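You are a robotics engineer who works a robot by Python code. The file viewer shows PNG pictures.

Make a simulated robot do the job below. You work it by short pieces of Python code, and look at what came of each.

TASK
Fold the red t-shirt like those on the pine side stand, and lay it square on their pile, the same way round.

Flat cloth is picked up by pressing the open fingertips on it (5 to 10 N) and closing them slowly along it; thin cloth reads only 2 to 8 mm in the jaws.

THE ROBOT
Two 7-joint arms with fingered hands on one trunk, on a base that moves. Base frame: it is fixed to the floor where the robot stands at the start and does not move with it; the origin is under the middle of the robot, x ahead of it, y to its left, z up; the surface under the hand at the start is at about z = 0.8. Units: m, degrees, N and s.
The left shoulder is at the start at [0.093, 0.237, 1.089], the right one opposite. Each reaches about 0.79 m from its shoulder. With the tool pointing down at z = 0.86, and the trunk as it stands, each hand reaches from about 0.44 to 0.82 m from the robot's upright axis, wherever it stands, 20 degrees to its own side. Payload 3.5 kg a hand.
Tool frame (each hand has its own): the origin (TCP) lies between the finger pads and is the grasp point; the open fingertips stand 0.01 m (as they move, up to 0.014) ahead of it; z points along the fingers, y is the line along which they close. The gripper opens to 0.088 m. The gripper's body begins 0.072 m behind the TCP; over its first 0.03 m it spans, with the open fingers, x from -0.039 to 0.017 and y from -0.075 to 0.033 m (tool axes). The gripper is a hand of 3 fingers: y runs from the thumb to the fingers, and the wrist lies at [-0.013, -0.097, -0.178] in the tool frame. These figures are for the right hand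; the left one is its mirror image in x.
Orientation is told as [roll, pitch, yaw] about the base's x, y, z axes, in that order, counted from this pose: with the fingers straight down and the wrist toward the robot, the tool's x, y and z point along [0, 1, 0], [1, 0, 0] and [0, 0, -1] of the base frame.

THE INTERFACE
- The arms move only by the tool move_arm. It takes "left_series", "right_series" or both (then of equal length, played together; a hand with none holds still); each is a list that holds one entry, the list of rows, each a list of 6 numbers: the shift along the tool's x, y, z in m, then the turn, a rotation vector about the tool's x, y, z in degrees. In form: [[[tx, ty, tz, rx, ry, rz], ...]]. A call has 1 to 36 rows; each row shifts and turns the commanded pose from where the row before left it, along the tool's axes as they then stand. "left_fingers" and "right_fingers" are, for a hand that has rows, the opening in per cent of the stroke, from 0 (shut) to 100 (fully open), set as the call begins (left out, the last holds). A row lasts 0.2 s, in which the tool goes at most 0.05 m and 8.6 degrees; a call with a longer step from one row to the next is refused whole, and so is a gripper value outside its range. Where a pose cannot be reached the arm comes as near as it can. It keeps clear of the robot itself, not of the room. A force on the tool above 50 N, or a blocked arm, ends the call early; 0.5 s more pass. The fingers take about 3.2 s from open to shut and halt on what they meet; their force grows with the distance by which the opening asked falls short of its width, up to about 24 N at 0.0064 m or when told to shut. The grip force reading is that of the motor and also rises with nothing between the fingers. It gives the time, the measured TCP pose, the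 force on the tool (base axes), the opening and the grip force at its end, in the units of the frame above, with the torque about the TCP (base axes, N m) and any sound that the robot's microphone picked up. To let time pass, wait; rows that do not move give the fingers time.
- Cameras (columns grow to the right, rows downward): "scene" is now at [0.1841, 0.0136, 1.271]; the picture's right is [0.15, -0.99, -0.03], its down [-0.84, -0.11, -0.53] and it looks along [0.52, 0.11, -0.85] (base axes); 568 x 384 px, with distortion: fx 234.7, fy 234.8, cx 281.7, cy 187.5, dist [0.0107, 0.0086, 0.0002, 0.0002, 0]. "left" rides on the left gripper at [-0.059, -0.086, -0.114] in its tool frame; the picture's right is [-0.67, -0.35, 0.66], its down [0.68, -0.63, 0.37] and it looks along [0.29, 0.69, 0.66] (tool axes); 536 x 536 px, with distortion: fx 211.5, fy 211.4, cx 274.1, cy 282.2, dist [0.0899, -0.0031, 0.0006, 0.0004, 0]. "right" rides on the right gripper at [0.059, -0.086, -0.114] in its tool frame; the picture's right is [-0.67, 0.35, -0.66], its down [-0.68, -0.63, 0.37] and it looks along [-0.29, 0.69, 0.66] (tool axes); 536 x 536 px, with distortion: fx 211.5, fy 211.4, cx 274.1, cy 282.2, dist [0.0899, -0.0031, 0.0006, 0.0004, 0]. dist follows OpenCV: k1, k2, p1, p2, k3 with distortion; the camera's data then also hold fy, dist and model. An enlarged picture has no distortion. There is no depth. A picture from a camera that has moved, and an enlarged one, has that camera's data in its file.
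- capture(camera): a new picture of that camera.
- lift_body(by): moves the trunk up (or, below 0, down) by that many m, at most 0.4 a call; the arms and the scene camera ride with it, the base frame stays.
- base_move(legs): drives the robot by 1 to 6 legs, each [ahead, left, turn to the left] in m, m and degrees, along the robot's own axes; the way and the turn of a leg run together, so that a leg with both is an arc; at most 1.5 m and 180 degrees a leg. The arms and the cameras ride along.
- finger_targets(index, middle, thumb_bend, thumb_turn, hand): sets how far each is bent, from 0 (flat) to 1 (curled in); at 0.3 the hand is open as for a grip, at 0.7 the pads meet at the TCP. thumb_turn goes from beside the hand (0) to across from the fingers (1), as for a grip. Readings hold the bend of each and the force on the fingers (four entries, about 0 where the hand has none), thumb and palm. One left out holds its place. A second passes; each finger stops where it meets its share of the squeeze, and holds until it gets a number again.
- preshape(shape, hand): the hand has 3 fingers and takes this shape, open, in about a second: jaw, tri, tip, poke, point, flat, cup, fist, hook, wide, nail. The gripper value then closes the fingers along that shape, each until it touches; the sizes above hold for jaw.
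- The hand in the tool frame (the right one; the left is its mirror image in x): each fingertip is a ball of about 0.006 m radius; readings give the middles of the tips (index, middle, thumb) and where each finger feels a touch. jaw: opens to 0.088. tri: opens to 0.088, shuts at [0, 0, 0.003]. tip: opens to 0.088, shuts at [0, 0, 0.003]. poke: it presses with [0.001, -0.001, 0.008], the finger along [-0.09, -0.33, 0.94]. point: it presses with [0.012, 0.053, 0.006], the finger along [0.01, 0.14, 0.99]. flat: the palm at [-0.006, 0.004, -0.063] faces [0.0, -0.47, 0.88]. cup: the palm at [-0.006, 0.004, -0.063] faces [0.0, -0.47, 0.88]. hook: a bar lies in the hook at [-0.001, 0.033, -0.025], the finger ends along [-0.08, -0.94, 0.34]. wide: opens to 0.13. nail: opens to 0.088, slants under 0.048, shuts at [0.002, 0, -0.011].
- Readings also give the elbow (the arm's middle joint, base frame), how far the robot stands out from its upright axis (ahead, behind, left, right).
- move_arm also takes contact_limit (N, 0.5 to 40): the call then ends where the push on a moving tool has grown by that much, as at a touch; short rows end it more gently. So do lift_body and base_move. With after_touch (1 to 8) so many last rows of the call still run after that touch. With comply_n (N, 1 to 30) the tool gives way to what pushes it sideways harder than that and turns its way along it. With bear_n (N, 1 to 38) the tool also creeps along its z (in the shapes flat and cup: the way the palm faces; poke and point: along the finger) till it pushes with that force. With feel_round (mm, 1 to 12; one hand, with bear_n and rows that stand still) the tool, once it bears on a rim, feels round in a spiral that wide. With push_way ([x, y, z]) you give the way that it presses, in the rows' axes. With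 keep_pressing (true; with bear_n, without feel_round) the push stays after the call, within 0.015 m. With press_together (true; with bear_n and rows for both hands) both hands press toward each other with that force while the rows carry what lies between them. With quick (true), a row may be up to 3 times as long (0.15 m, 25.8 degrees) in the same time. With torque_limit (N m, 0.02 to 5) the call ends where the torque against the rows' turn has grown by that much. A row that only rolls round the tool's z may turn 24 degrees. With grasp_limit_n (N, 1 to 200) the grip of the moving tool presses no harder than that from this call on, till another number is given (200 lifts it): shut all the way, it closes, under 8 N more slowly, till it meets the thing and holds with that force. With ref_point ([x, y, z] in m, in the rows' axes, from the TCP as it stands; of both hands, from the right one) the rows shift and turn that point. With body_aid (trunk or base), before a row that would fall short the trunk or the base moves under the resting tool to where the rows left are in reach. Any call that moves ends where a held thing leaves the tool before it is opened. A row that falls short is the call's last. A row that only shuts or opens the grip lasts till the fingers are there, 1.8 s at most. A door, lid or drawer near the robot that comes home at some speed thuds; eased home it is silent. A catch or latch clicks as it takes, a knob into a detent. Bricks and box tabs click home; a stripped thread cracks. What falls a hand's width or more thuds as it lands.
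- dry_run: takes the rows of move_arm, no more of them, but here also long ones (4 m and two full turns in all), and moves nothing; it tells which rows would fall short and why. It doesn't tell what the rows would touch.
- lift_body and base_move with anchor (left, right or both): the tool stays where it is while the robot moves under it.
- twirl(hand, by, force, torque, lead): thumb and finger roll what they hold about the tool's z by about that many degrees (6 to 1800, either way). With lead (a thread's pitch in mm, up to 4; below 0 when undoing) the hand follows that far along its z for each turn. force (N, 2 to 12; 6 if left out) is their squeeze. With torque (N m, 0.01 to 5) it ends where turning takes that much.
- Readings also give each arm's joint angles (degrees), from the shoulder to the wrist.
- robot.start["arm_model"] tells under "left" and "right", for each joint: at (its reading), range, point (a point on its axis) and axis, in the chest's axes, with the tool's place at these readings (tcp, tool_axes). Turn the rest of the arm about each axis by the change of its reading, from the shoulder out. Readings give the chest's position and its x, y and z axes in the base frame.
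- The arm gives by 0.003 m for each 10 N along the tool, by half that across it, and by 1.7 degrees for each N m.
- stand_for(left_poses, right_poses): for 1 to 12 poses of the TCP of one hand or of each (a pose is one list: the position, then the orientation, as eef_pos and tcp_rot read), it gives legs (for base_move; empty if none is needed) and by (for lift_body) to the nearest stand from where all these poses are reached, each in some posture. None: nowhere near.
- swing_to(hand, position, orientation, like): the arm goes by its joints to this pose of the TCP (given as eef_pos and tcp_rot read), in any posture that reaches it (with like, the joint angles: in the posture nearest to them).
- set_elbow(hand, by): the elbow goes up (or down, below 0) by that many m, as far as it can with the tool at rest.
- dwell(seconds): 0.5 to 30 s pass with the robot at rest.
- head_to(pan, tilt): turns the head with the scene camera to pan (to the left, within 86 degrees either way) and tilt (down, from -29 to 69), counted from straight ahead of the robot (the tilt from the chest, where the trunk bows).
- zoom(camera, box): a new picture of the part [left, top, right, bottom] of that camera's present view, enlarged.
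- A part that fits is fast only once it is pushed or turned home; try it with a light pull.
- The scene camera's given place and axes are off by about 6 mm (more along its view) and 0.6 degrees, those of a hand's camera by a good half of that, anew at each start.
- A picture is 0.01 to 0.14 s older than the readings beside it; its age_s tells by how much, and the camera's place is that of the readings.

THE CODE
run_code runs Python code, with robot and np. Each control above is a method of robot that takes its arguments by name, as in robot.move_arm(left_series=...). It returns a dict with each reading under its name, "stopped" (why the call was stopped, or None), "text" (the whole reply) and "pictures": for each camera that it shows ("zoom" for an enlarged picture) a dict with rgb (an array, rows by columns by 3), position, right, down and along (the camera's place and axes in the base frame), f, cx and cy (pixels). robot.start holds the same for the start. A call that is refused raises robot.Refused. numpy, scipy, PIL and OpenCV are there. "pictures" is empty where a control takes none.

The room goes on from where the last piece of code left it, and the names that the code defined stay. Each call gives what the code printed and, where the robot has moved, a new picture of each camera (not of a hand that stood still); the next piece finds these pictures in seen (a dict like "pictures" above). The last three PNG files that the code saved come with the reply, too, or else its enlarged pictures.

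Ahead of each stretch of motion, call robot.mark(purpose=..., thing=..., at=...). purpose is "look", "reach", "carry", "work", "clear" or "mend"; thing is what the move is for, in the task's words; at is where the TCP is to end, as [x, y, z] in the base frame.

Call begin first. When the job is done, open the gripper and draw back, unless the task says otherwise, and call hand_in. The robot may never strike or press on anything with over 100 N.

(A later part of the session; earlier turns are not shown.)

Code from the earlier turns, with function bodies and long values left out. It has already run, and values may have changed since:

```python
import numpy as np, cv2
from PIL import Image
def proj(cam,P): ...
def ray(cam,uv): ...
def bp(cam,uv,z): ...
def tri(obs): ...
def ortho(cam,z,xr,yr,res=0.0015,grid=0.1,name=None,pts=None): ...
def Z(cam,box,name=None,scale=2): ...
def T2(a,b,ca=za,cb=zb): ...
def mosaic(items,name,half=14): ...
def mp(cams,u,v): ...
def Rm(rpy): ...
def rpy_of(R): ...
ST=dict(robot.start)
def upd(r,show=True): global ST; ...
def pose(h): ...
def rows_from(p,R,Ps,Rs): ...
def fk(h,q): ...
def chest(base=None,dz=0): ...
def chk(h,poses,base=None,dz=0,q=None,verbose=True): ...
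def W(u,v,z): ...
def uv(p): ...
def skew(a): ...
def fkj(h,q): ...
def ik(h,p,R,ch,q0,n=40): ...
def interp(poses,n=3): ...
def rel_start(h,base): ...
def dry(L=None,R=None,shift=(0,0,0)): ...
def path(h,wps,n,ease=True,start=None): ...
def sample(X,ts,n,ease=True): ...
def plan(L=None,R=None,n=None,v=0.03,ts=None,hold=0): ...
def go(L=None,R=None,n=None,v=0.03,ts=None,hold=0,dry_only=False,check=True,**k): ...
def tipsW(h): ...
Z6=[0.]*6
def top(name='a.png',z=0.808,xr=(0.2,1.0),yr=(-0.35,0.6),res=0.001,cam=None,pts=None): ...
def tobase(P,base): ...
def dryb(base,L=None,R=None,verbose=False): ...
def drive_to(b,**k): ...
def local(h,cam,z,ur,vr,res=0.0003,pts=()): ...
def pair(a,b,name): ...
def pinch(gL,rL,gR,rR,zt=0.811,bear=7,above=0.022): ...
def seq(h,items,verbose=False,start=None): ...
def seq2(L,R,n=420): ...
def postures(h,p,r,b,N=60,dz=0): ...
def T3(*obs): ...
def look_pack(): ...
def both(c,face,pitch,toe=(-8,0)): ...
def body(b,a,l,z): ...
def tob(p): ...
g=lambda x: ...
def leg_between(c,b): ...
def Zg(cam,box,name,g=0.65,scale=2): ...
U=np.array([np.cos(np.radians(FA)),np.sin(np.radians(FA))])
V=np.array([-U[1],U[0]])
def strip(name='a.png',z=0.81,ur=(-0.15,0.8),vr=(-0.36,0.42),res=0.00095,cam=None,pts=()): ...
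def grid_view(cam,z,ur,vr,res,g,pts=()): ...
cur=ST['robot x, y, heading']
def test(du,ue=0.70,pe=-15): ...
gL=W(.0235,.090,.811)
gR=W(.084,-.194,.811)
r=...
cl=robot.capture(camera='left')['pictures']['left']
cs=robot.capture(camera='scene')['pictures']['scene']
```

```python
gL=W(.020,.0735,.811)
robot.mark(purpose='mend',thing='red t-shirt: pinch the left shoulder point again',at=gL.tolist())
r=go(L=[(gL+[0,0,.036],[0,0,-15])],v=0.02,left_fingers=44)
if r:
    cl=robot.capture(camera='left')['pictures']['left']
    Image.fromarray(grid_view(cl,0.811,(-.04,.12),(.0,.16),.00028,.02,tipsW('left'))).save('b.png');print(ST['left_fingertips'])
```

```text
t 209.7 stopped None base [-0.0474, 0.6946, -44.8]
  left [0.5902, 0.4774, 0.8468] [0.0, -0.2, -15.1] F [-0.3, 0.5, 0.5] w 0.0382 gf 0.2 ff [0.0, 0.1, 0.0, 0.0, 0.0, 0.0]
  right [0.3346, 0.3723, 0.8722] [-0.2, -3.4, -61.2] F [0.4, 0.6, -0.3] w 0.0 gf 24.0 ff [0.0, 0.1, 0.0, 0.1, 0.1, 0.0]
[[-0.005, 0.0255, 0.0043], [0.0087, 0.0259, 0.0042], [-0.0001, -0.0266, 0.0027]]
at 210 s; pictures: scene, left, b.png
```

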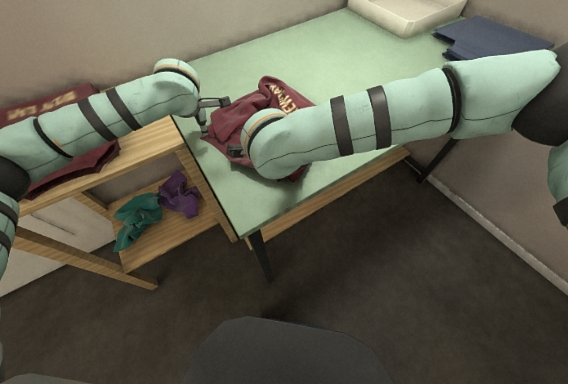

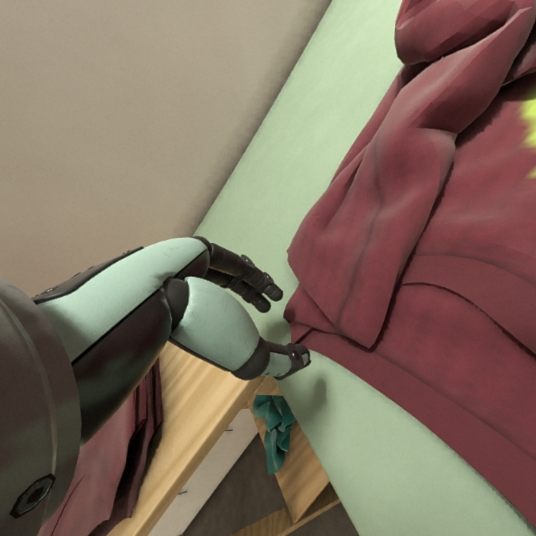

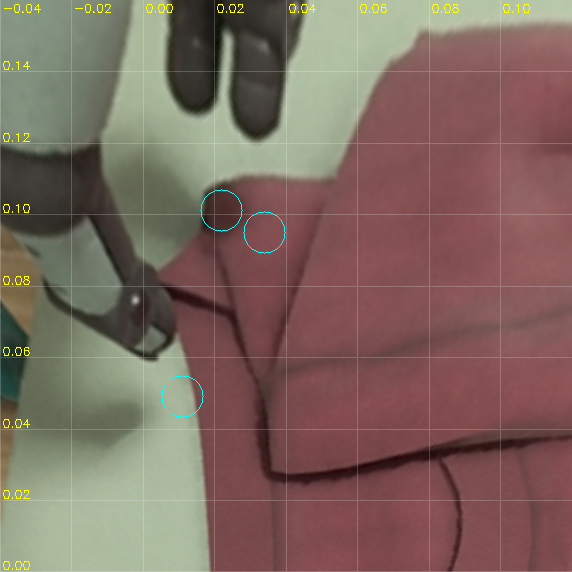

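```python
gL=W(.0245,.0735,.811)
r=pinch(gL,[0,0,-7],None,None)
if r and r['left_grip_force']>15:
    r=go(L=[(W(.027,.076,.84),[0,0,-8]),(W(.045,.09,.90),[0,0,-14])],v=0.015)
    print(ST['left_fingertips']);Zg('left',[230,220,460,420],'a.png')
```

```text
t 210.9 stopped None base [-0.0474, 0.6946, -44.8]
  left [0.5898, 0.4736, 0.8146] [0.1, 0.4, -7.2] F [-0.4, 1.1, 2.9] w 0.0382 gf 0.2 ff [0.0, 0.0, 0.1, 0.0, 0.1, 0.0]
  right [0.3345, 0.3724, 0.8724] [-0.2, -3.4, -61.2] F [0.6, 0.3, -1.0] w 0.0 gf 24.3 ff [0.1, 0.1, 0.1, 0.0, 0.0, 0.0]
t 212.6 stopped None base [-0.0474, 0.6946, -44.8]
  left [0.5898, 0.4739, 0.8133] [-0.1, 0.1, -6.7] F [-0.8, -0.3, 6.4] w 0.0389 gf 0.1 ff [0.0, 0.0, 0.1, 0.0, 0.0, 0.0]
  right [0.3339, 0.3721, 0.8727] [-0.1, -3.4, -61.2] F [0.7, 0.2, -1.0] w 0.0 gf 24.5 ff [0.0, 0.0, 0.0, 0.1, 0.0, 0.0]
t 215.6 stopped None base [-0.0474, 0.6946, -44.8]
  left [0.591, 0.4741, 0.8117] [0.0, 0.2, -6.6] F [0.4, 0.5, 5.6] w 0.0 gf 24.5 ff [0.0, 0.0, 0.0, 0.0, 0.0, 0.1]
  right [0.3343, 0.3721, 0.8727] [-0.2, -3.4, -61.2] F [0.4, 0.1, -0.9] w 0.0 gf 24.3 ff [0.0, 0.0, 0.0, 0.0, 0.0, 0.0]
t 217.6 stopped None base [-0.0474, 0.6946, -44.8]
  left [0.6081, 0.454, 0.8972] [0.0, -0.1, -14.3] F [-1.3, 0.9, -0.7] w 0.0018 gf 0.0 ff [0.0, 0.0, 0.0, 0.1, 0.0, 0.1]
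  right [0.3345, 0.3721, 0.8726] [-0.2, -3.4, -61.2] F [0.7, 0.0, -0.9] w 0.0 gf 24.2 ff [0.0, 0.0, 0.0, 0.0, 0.0, 0.0]
[[-0.0048, 0.0126, 0.0038], [0.0088, 0.0012, 0.0022], [-0.0015, -0.0008, -0.0005]]
at 218 s; pictures: scene, left, a.png
```

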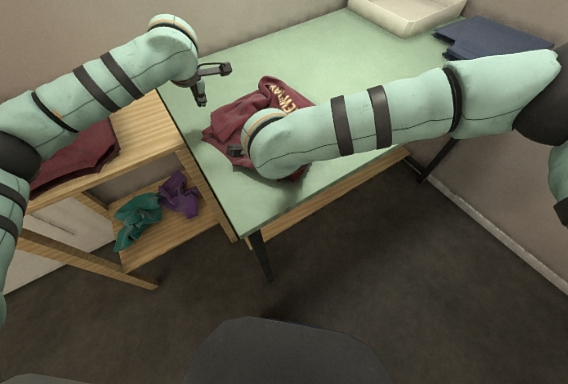

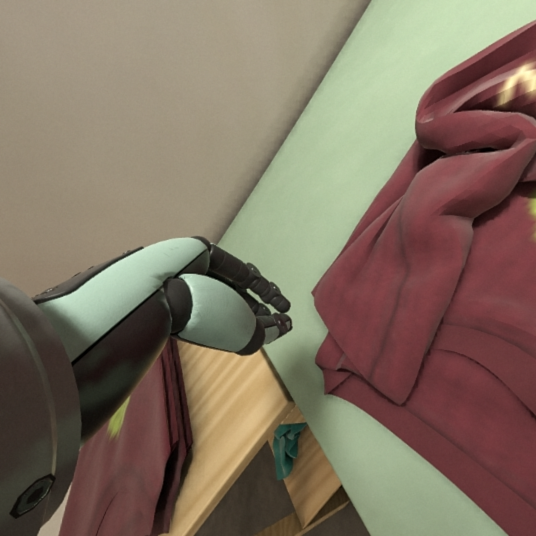

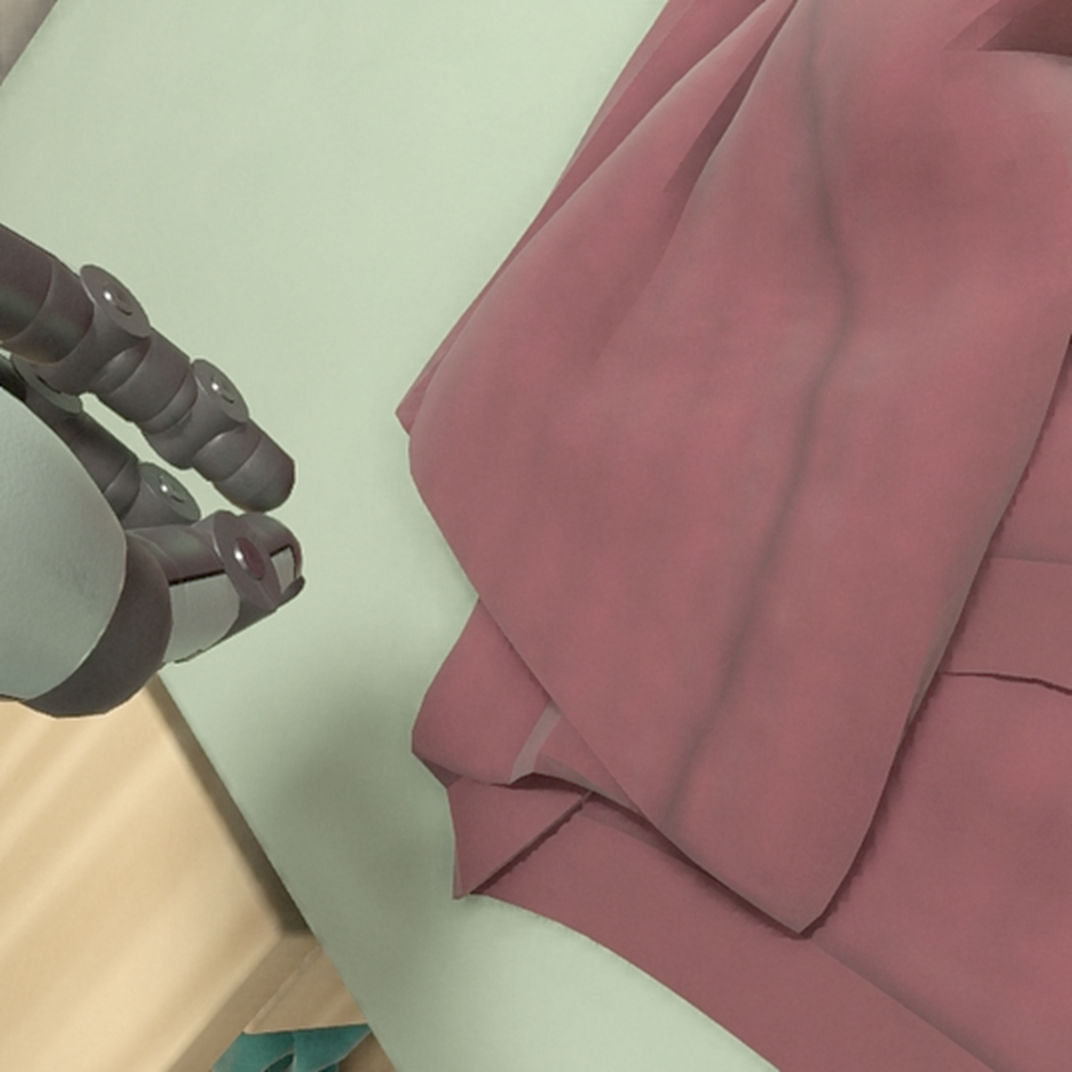

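```python
gL=W(.088,.043,.826)
robot.mark(purpose='mend',thing='red t-shirt: take the left sleeve by its standing pleat',at=gL.tolist())
r=go(L=[(gL+[0,0,.035],[0,-3,-5])],v=0.012,n=8,left_fingers=53)
if r:
    cl=robot.capture(camera='left')['pictures']['left']
    Image.fromarray(grid_view(cl,0.82,(.0,.18),(-.03,.15),.0003,.02,tipsW('left'))).save('b.png');print(ST['left_fingertips'])
    Zg('left',[200,200,430,430],'a.png')
```

```text
t 219.7 stopped None base [-0.0474, 0.6946, -44.8]
  left [0.5667, 0.4073, 0.8609] [0.2, -2.8, -5.0] F [0.4, 0.8, 0.5] w 0.0458 gf 0.0 ff [0.0, 0.0, 0.1, 0.0, 0.0, 0.1]
  right [0.3344, 0.372, 0.8725] [-0.2, -3.4, -61.2] F [0.7, 0.0, -0.8] w 0.0 gf 24.3 ff [0.0, 0.1, 0.0, 0.1, 0.0, 0.0]
[[-0.0048, 0.0288, 0.0027], [0.0099, 0.0288, 0.0038], [-0.0004, -0.0303, 0.0023]]
at 220 s; pictures: scene, left, b.png, a.png
```

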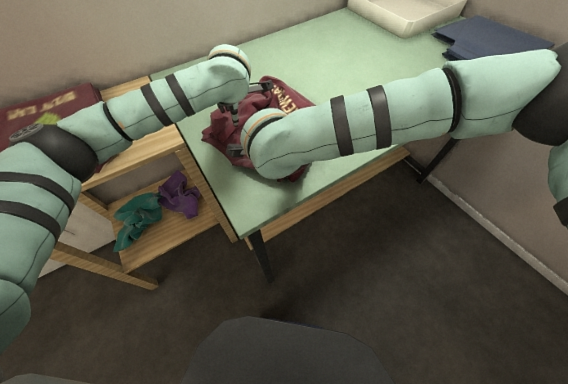

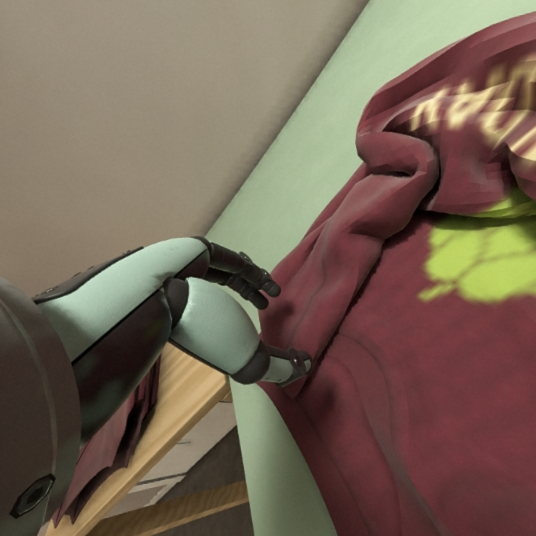

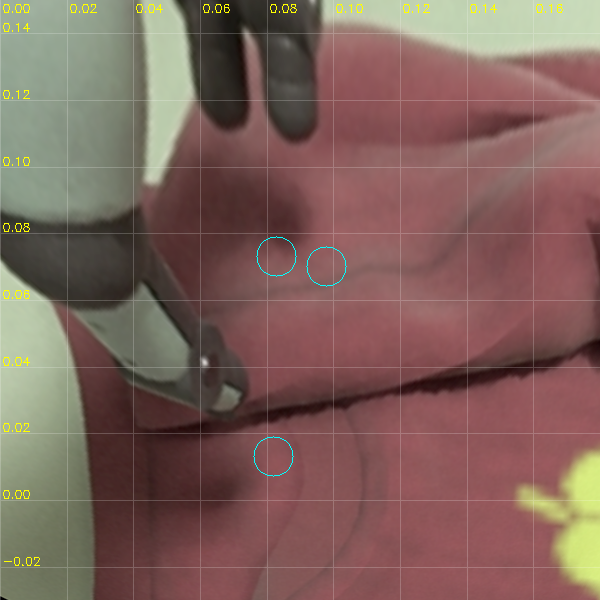

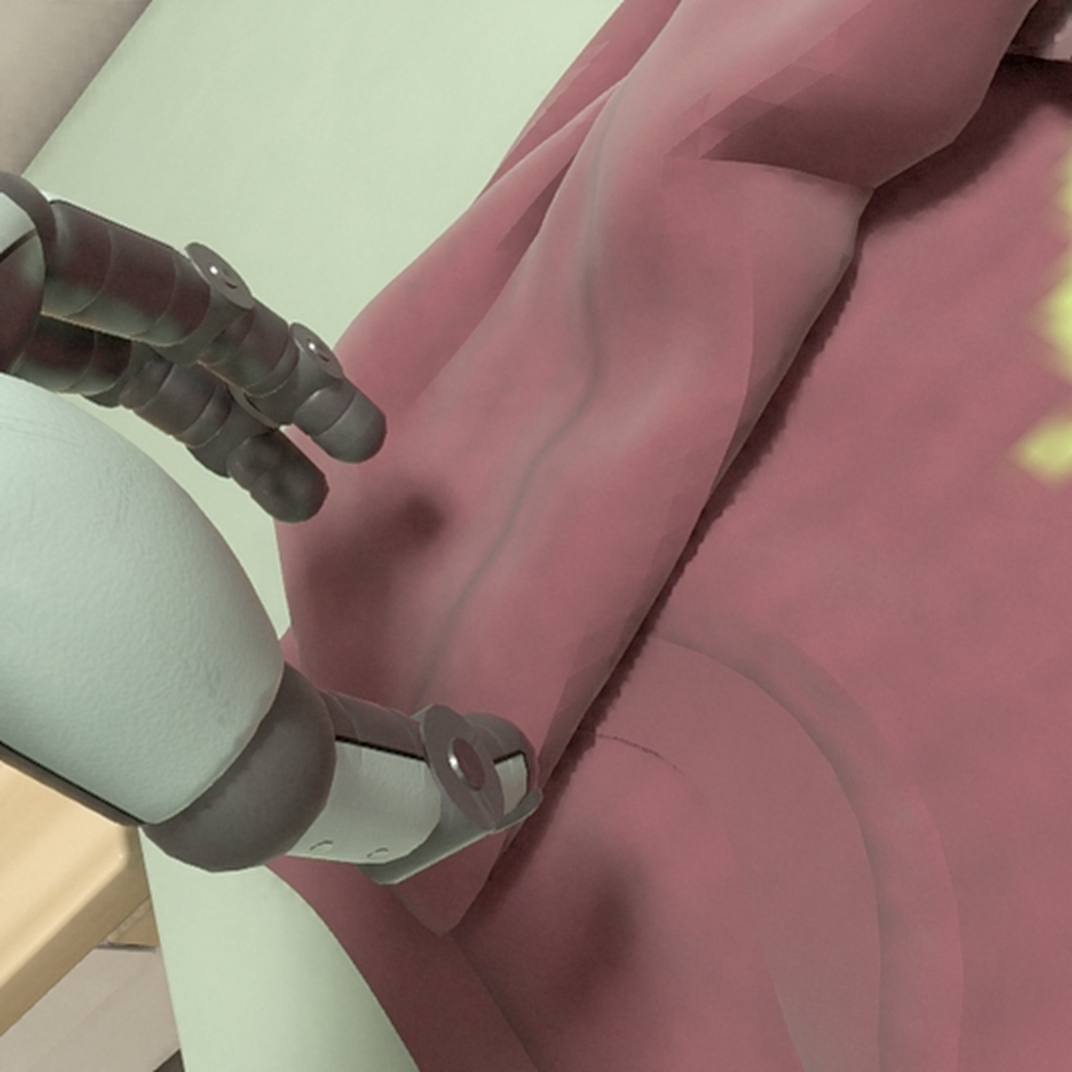

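```python
r=go(L=[(W(.09,.044,.8235),[0,-3,-5])],v=0.012)
r=upd(robot.move_arm(left_series=[[Z6]*5],left_fingers=0));print(ST['left_fingertips'])
Zg('left',[200,200,430,430],'a.png',scale=1)
if r['left_grip_force']>15:
    r=go(L=[(W(.09,.05,.845),[0,-3,-5]),(W(.095,.085,.88),[0,-3,-8])],v=0.012)
    print(ST['left_fingertips']);Zg('left',[200,200,430,430],'b.png',scale=1)
```

```text
t 220.9 stopped None base [-0.0474, 0.6946, -44.8]
  left [0.5684, 0.405, 0.8235] [0.1, -3.1, -5.0] F [0.0, 1.5, 1.7] w 0.0458 gf 0.1 ff [0.0, 0.0, 0.1, 0.1, 0.1, 0.0]
  right [0.3344, 0.372, 0.8726] [-0.2, -3.4, -61.2] F [0.6, -0.1, -0.9] w 0.0 gf 23.9 ff [0.0, 0.0, 0.0, 0.0, 0.0, 0.1]
t 224.4 stopped None base [-0.0474, 0.6946, -44.8]
  left [0.5684, 0.405, 0.8237] [0.1, -3.1, -5.0] F [-0.2, 1.5, 1.9] w 0.0 gf 23.9 ff [0.1, 0.0, 0.1, 0.1, 0.0, 0.0]
  right [0.3344, 0.372, 0.8725] [-0.2, -3.4, -61.2] F [0.6, -0.1, -0.9] w 0.0 gf 23.2 ff [0.1, 0.0, 0.0, 0.1, 0.0, 0.1]
[[-0.0051, 0.002, 0.0026], [0.0089, 0.0022, 0.0043], [0.0003, -0.009, 0.0045]]
t 227.1 stopped None base [-0.0474, 0.6946, -44.8]
  left [0.6092, 0.4052, 0.8791] [-0.1, -3.1, -7.7] F [-1.3, -0.3, -1.0] w 0.0 gf 24.2 ff [0.1, 0.0, 0.0, 0.0, 0.1, 0.1]
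  right [0.3345, 0.372, 0.8725] [-0.2, -3.4, -61.2] F [0.6, 0.0, -1.0] w 0.0 gf 23.9 ff [0.0, 0.0, 0.0, 0.0, 0.0, 0.1]
[[-0.0051, 0.002, 0.0026], [0.0089, 0.0022, 0.0043], [0.0003, -0.009, 0.0045]]
at 227 s; pictures: scene, left, a.png, b.png
```

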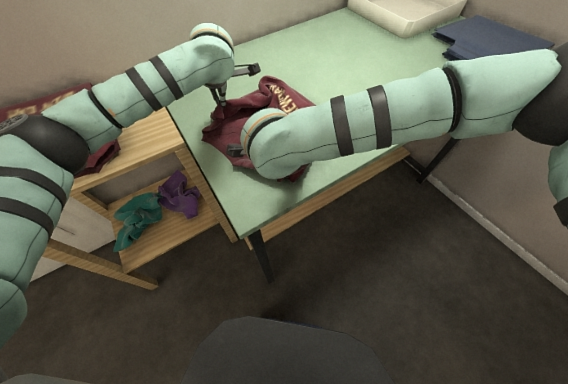

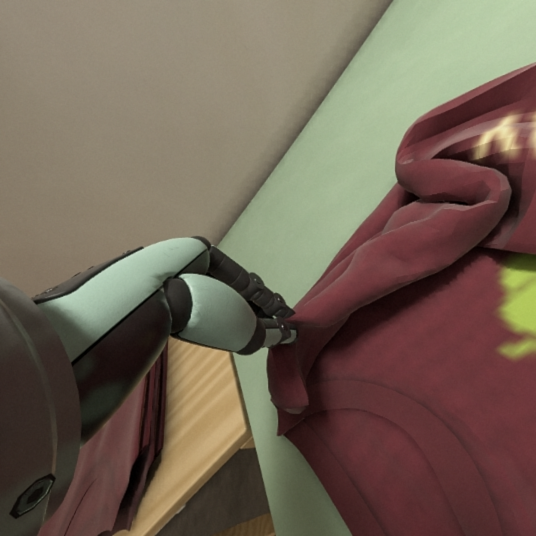

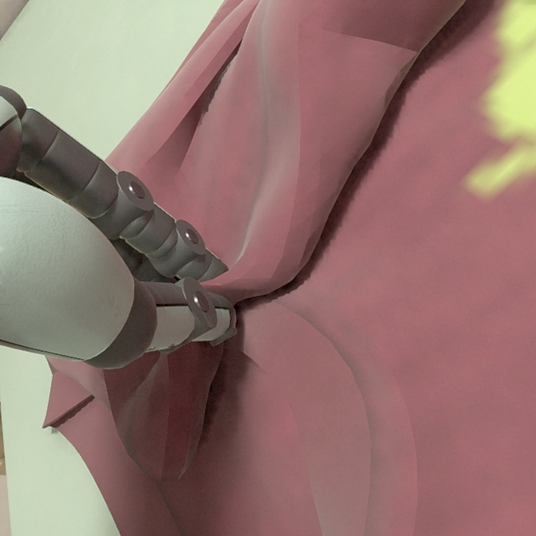

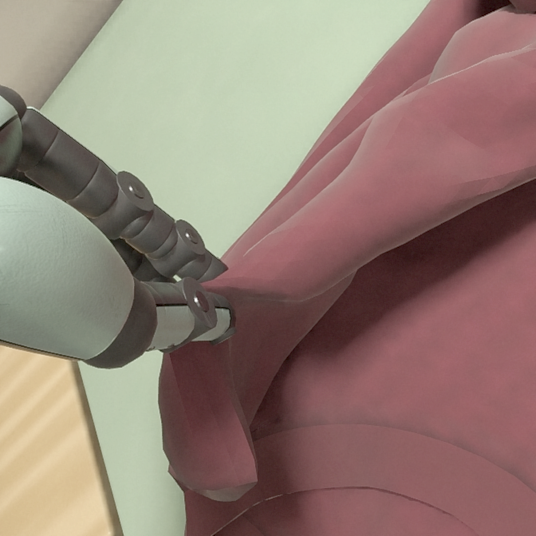

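```python
import inspect
cs=robot.capture(camera='scene')['pictures']['scene']
cl=robot.capture(camera='left')['pictures']['left']
cr=robot.capture(camera='right')['pictures']['right']
Image.fromarray(cs['rgb']).resize((1136,768),Image.LANCZOS).save('s.png')
pair(np.array(Image.fromarray(cl['rgb']).resize((750,750),Image.LANCZOS)),np.array(Image.fromarray(cr['rgb']).resize((750,750),Image.LANCZOS)),'h.png')
strip('a.png',cam=cs,pts=[pose('left')[0],pose('right')[0]])
```

```text
at 229 s; pictures: s.png, h.png, a.png
```

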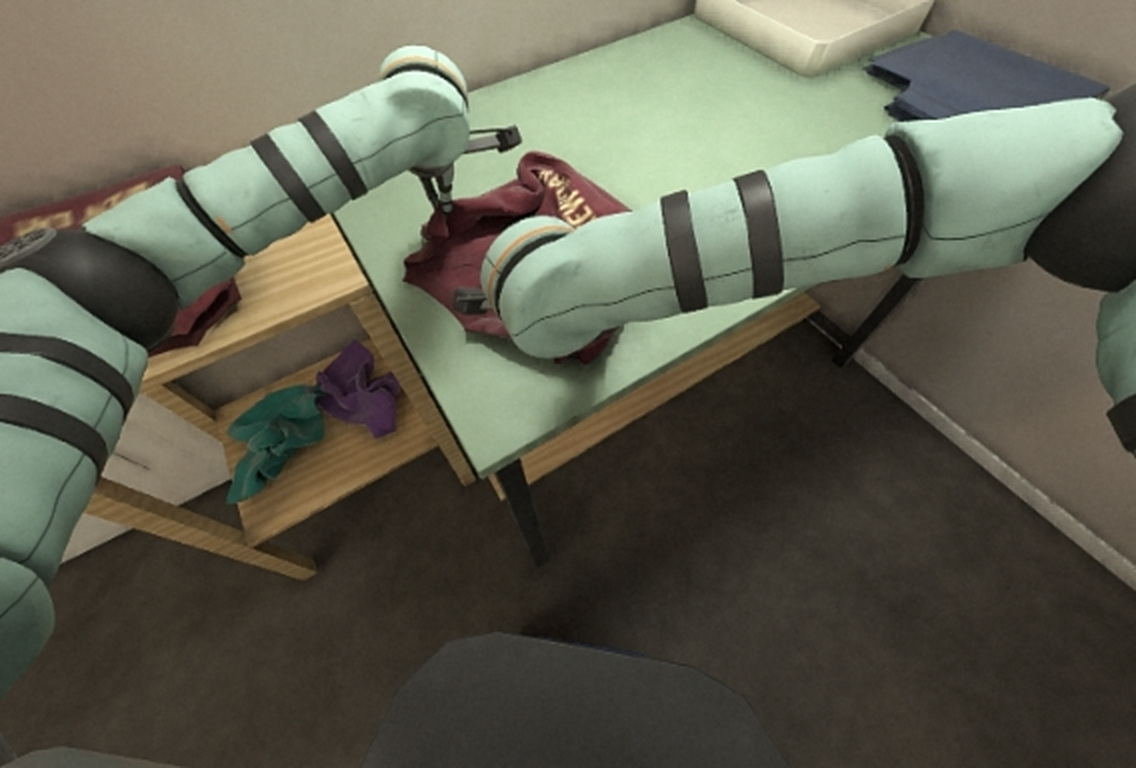

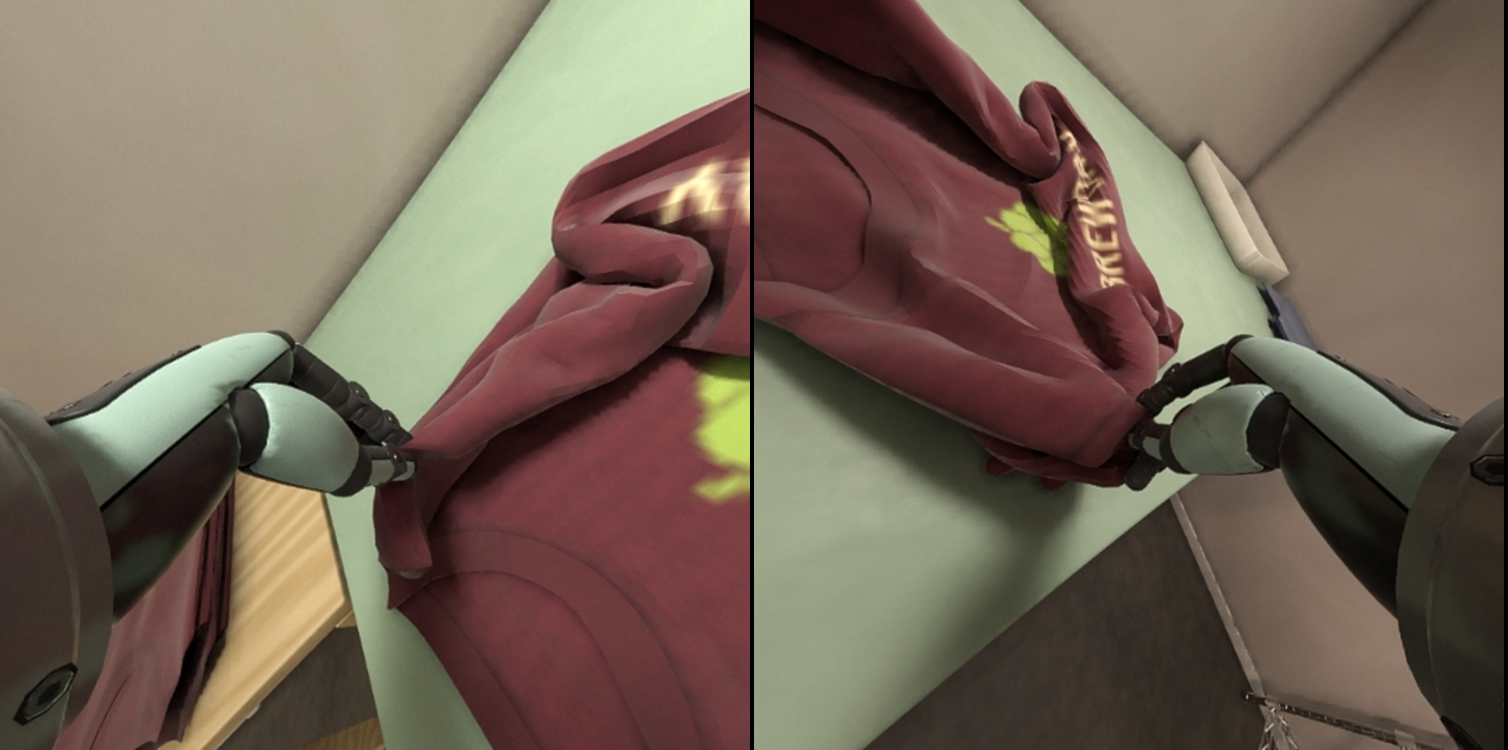

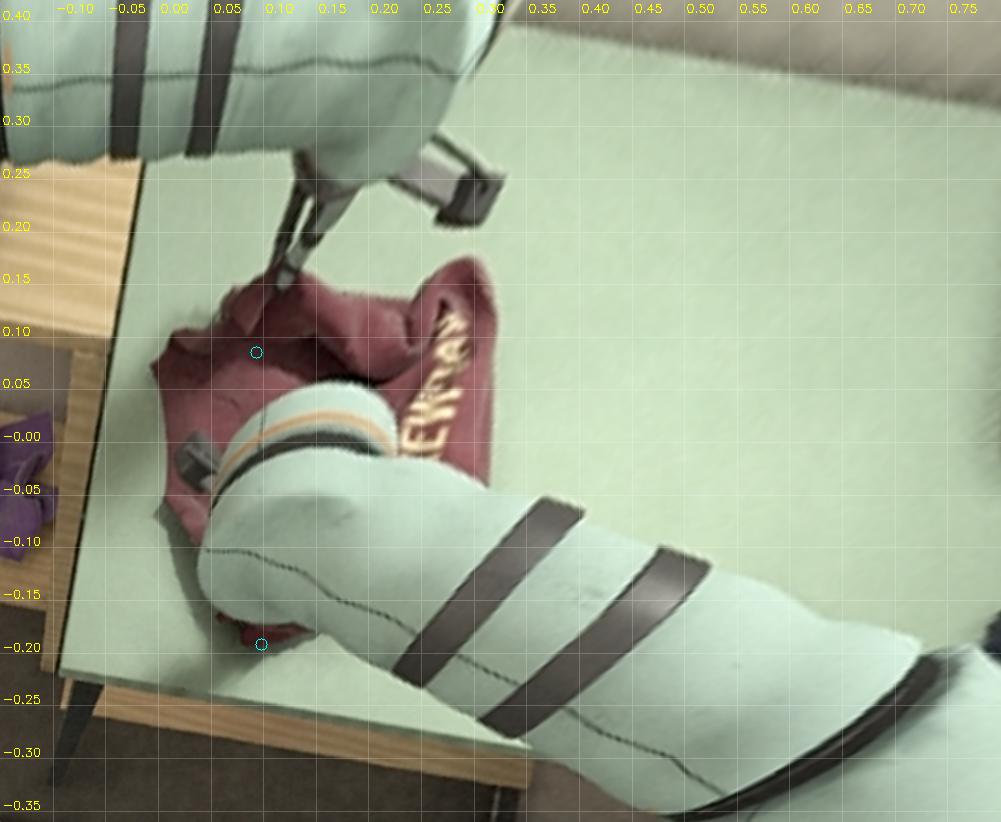

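```python
cur=ST['robot x, y, heading'];print(cur)
B0=list(cur);B1=[B0[0]+0.42*U[0],B0[1]+0.42*U[1],B0[2]]
for yl,pl in ((-8,-12),(-25,-12),(-40,-15)):
    L=[(B0,W(0.13,0.18,0.98),[0,pl,yl]),(B0,W(0.13,0.21,0.98),[0,pl,yl]),(B1,W(0.62,0.21,0.90),[0,pl-5,yl]),(B1,W(0.66,0.21,0.835),[0,pl-10,yl])]
    R=[(B0,W(0.13,-0.21,0.98),[0,-5,-61]),(B0,W(0.13,-0.22,0.98),[0,-5,-61]),(B1,W(0.63,-0.22,0.90),[0,-5,-61]),(B1,W(0.67,-0.22,0.835),[0,-5,-61])]
    print(yl,pl,seq2(L,R))
```

```text
[-0.0474, 0.6946, -44.8]
-8 -12 left hand would fall short: row 3, 4 (row 3: the arm is stretched; short by 0.052 m and 3.0 degrees; the last pose is in reach with the trunk moved by -0.1 m; with body_aid the robot looks for a place from which the rows are in reach)
-25 -12 left hand would fall short: row 3, 4 (row 3: the arm is stretched; short by 0.017 m and 1.0 degrees; the last pose is in reach with the trunk moved by -0.15 m; with body_aid the robot looks for a place from which the rows are in reach)
-40 -15 left hand would fall short: row 4 (row 4: the arm is stretched; short by 0.071 m and 4.0 degrees; the last pose is in reach with the trunk moved by -0.15 m; with body_aid the robot looks for a place from which the rows are in reach)
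at 229 s; pictures: scene
```

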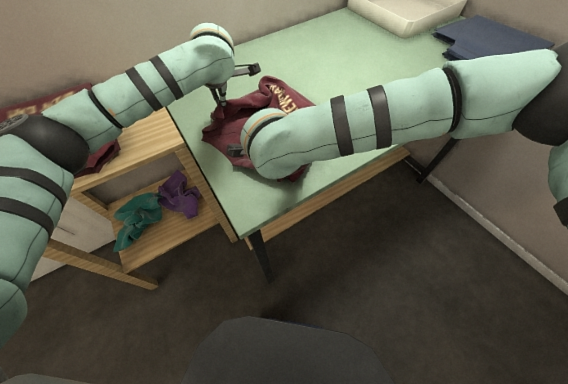

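```python
gl=W(0.09,0.175,0.975);gr=W(0.09,-0.215,0.975)
robot.mark(purpose='mend',thing='red t-shirt',at=[float(x) for x in gl])
r=go(L=[(W(0.092,0.12,0.935),[0,-7,-12]),(gl,[0,-12,-20])],R=[(W(0.095,-0.20,0.93),[0,-4,-61]),(gr,[0,-5,-61])],v=0.02)
def views(extra=()):
    global cs,cl,cr
    cs=robot.capture(camera='scene')['pictures']['scene']
    cl=robot.capture(camera='left')['pictures']['left']
    cr=robot.capture(camera='right')['pictures']['right']
    Image.fromarray(np.clip(255*(cs['rgb']/255.)**0.8,0,255).astype(np.uint8)).resize((1136,768),Image.LANCZOS).save('s.png')
    f=lambda c:np.array(Image.fromarray(np.clip(255*(c['rgb']/255.)**0.8,0,255).astype(np.uint8)).resize((804,804),Image.LANCZOS))
    pair(f(cl),f(cr),'h.png')
views()
```

```text
t 231.5 stopped None base [-0.0474, 0.6946, -44.8]
  left [0.6992, 0.4176, 0.9752] [0.0, -12.1, -20.1] F [-2.2, 0.9, -0.6] w 0.0 gf 23.4 ff [0.1, 0.0, 0.0, 0.0, 0.0, 0.1]
  right [0.3102, 0.3783, 0.9749] [0.1, -4.9, -60.7] F [0.8, 0.1, -0.3] w 0.0 gf 23.6 ff [0.0, 0.0, 0.0, 0.0, 0.1, 0.1]
at 231 s; pictures: scene, right, left, s.png, h.png
```

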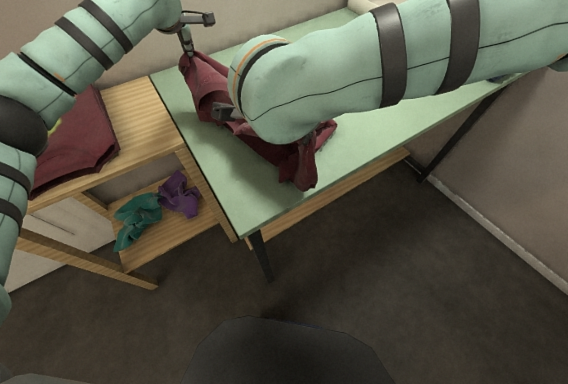

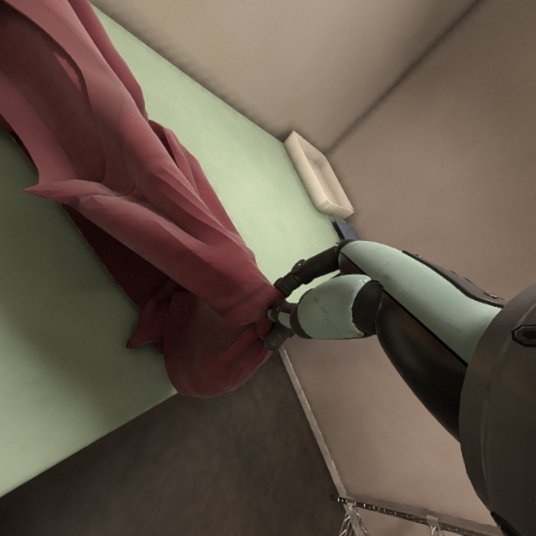

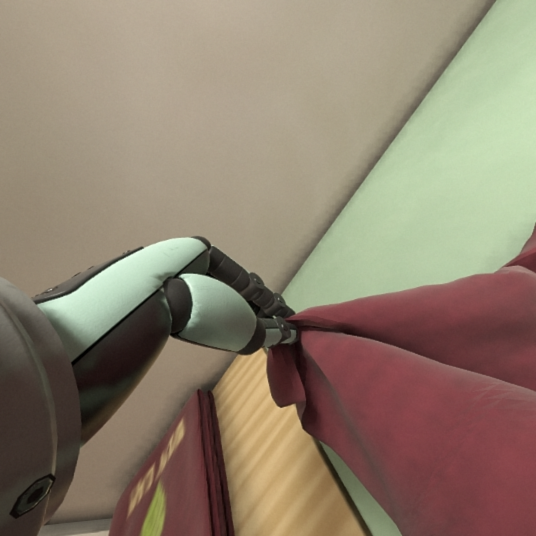

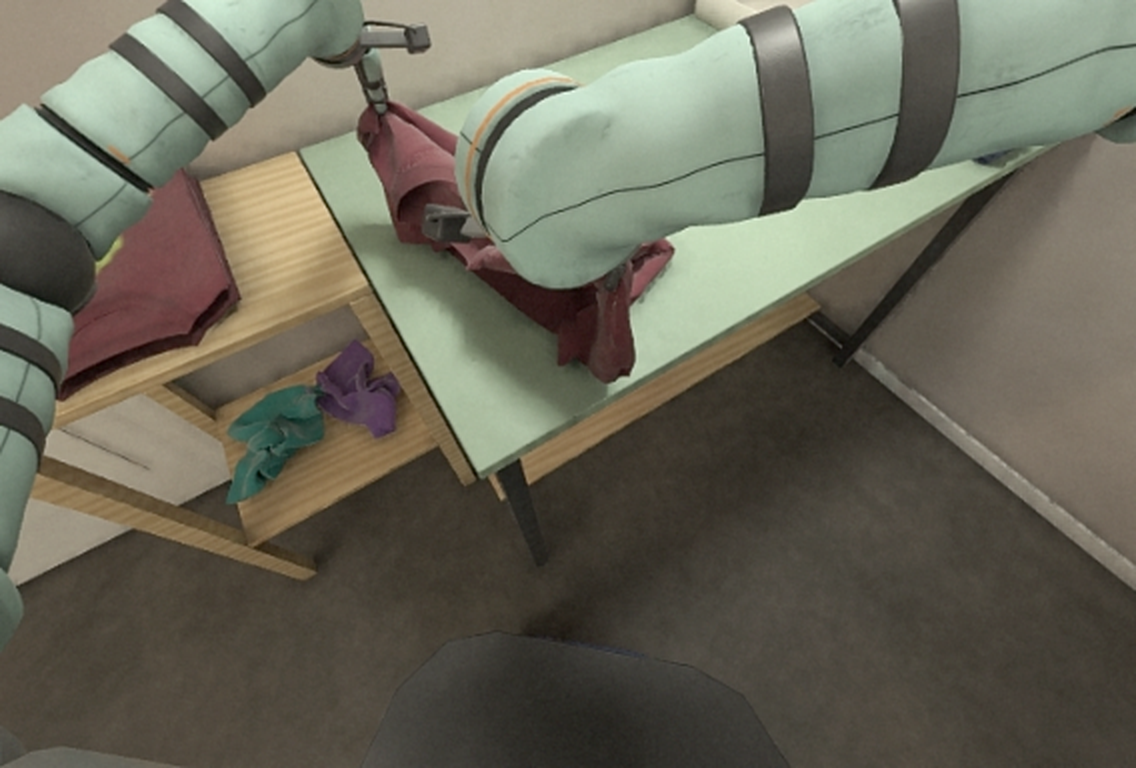

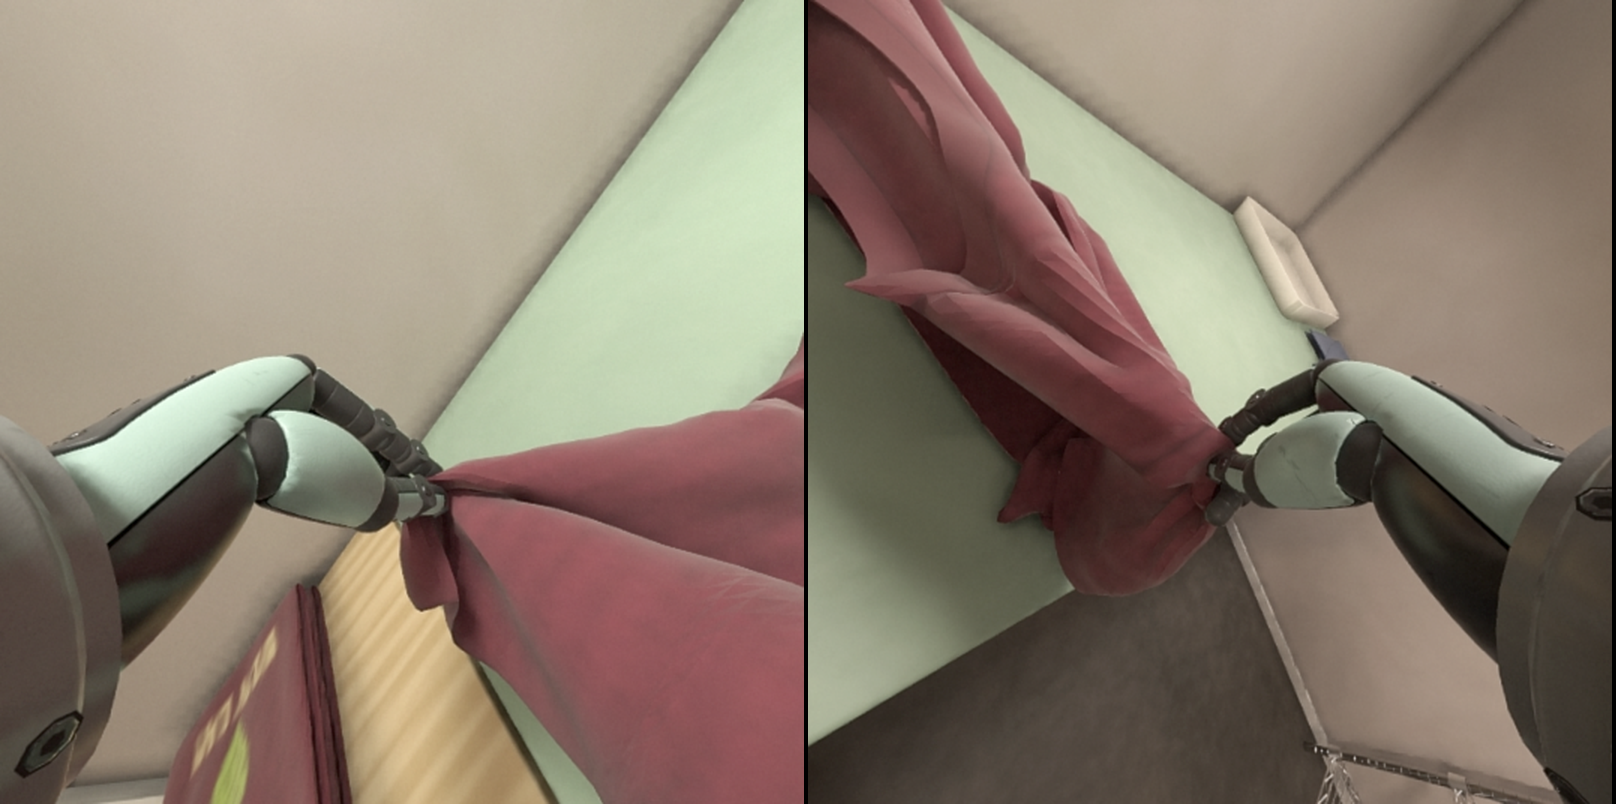

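```python
cur=ST['robot x, y, heading']
B1=[cur[0]+0.45*U[0],cur[1]+0.45*U[1],cur[2]]
robot.mark(purpose='mend',thing='red t-shirt',at=[float(x) for x in W(0.54,0.175,0.975)])
r=drive_to(B1)
print(uv(pose('left')[0]),uv(pose('right')[0]))
views()
```

```text
leg [ 0.349 -0.284  0.   ]
t 234.8 stopped None base [0.0018, 0.248, -44.6]
  left [0.7498, -0.0268, 0.9751] [-0.1, -12.1, -19.9] F [-1.2, 0.4, -1.3] w 0.0 gf 24.2 ff [0.1, 0.0, 0.0, 0.1, 0.1, 0.0]
  right [0.3617, -0.0684, 0.9745] [0.1, -4.9, -60.5] F [1.5, 0.5, 0.8] w 0.0 gf 24.0 ff [0.0, 0.1, 0.1, 0.0, 0.0, 0.0]
[0.539 0.179] [ 0.539 -0.211]
at 235 s; pictures: scene, right, left, s.png, h.png
```

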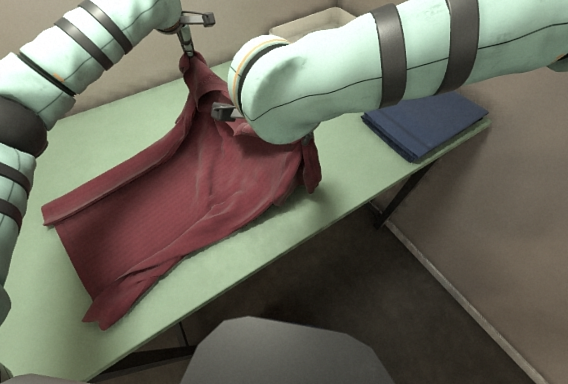

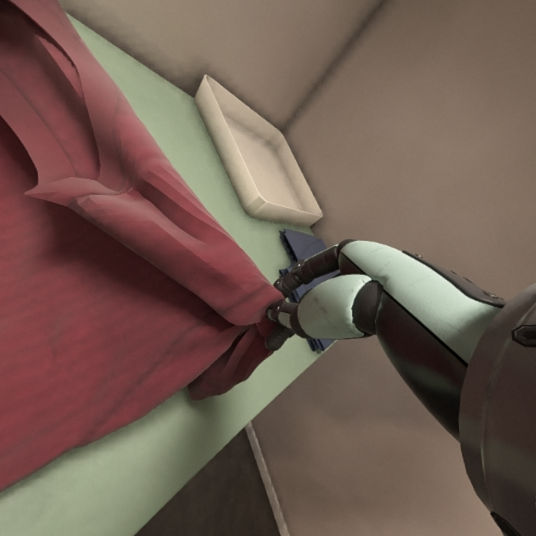

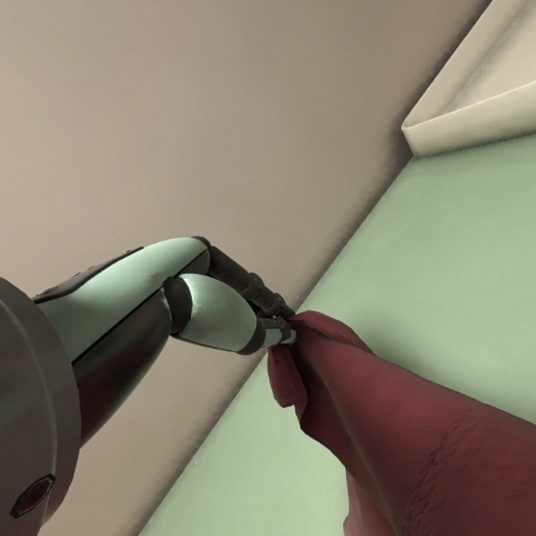

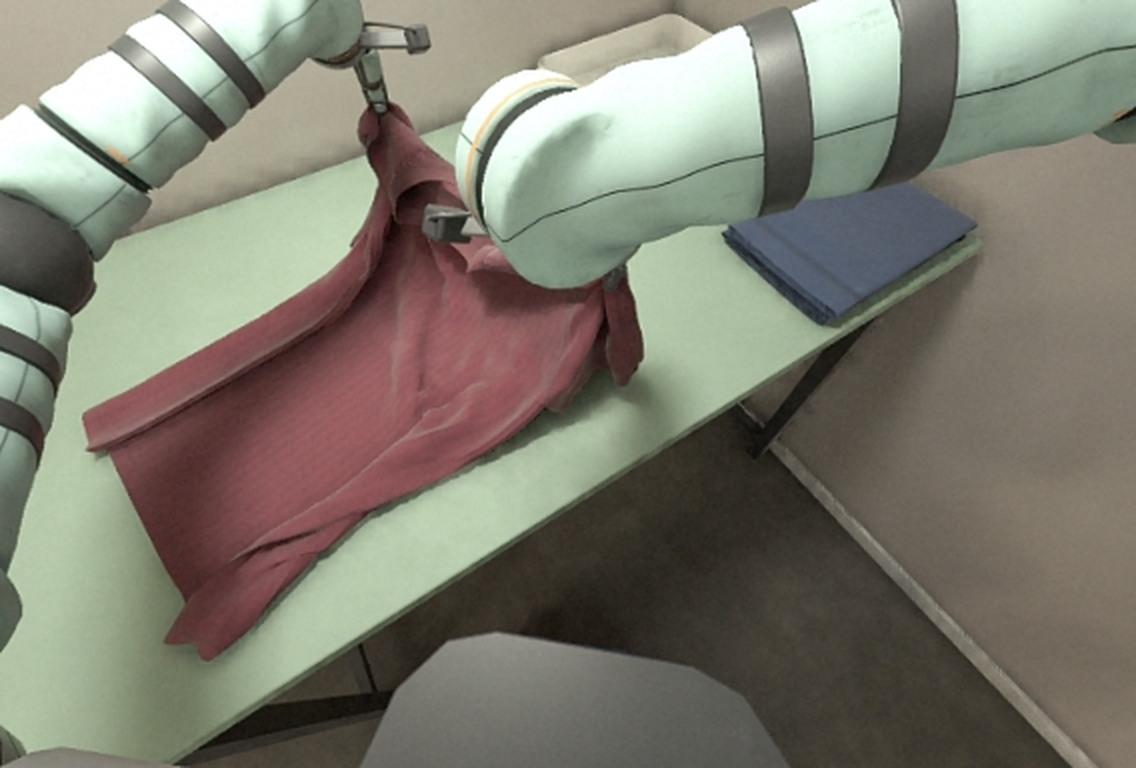

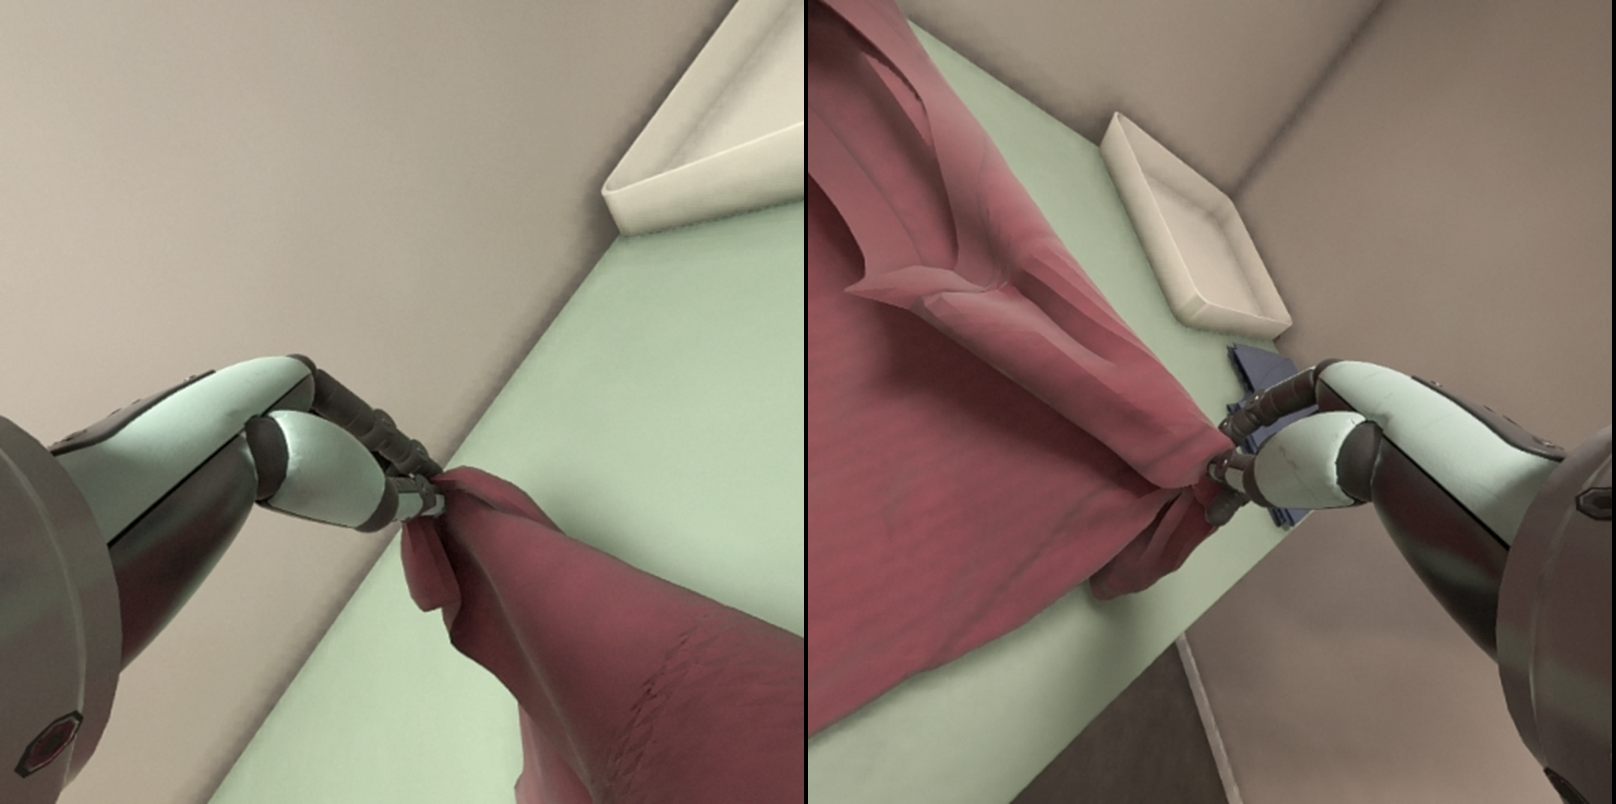

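```python
strip('a.png',cam=cs,z=0.808,ur=(-0.1,0.8),vr=(-0.36,0.42))
Zg('scene',[30,110,230,340],'z1.png',g=0.6,scale=2)
Zg('scene',[160,40,340,220],'z2.png',g=0.6,scale=2)
```

```text
at 237 s; pictures: a.png, z1.png, z2.png
```

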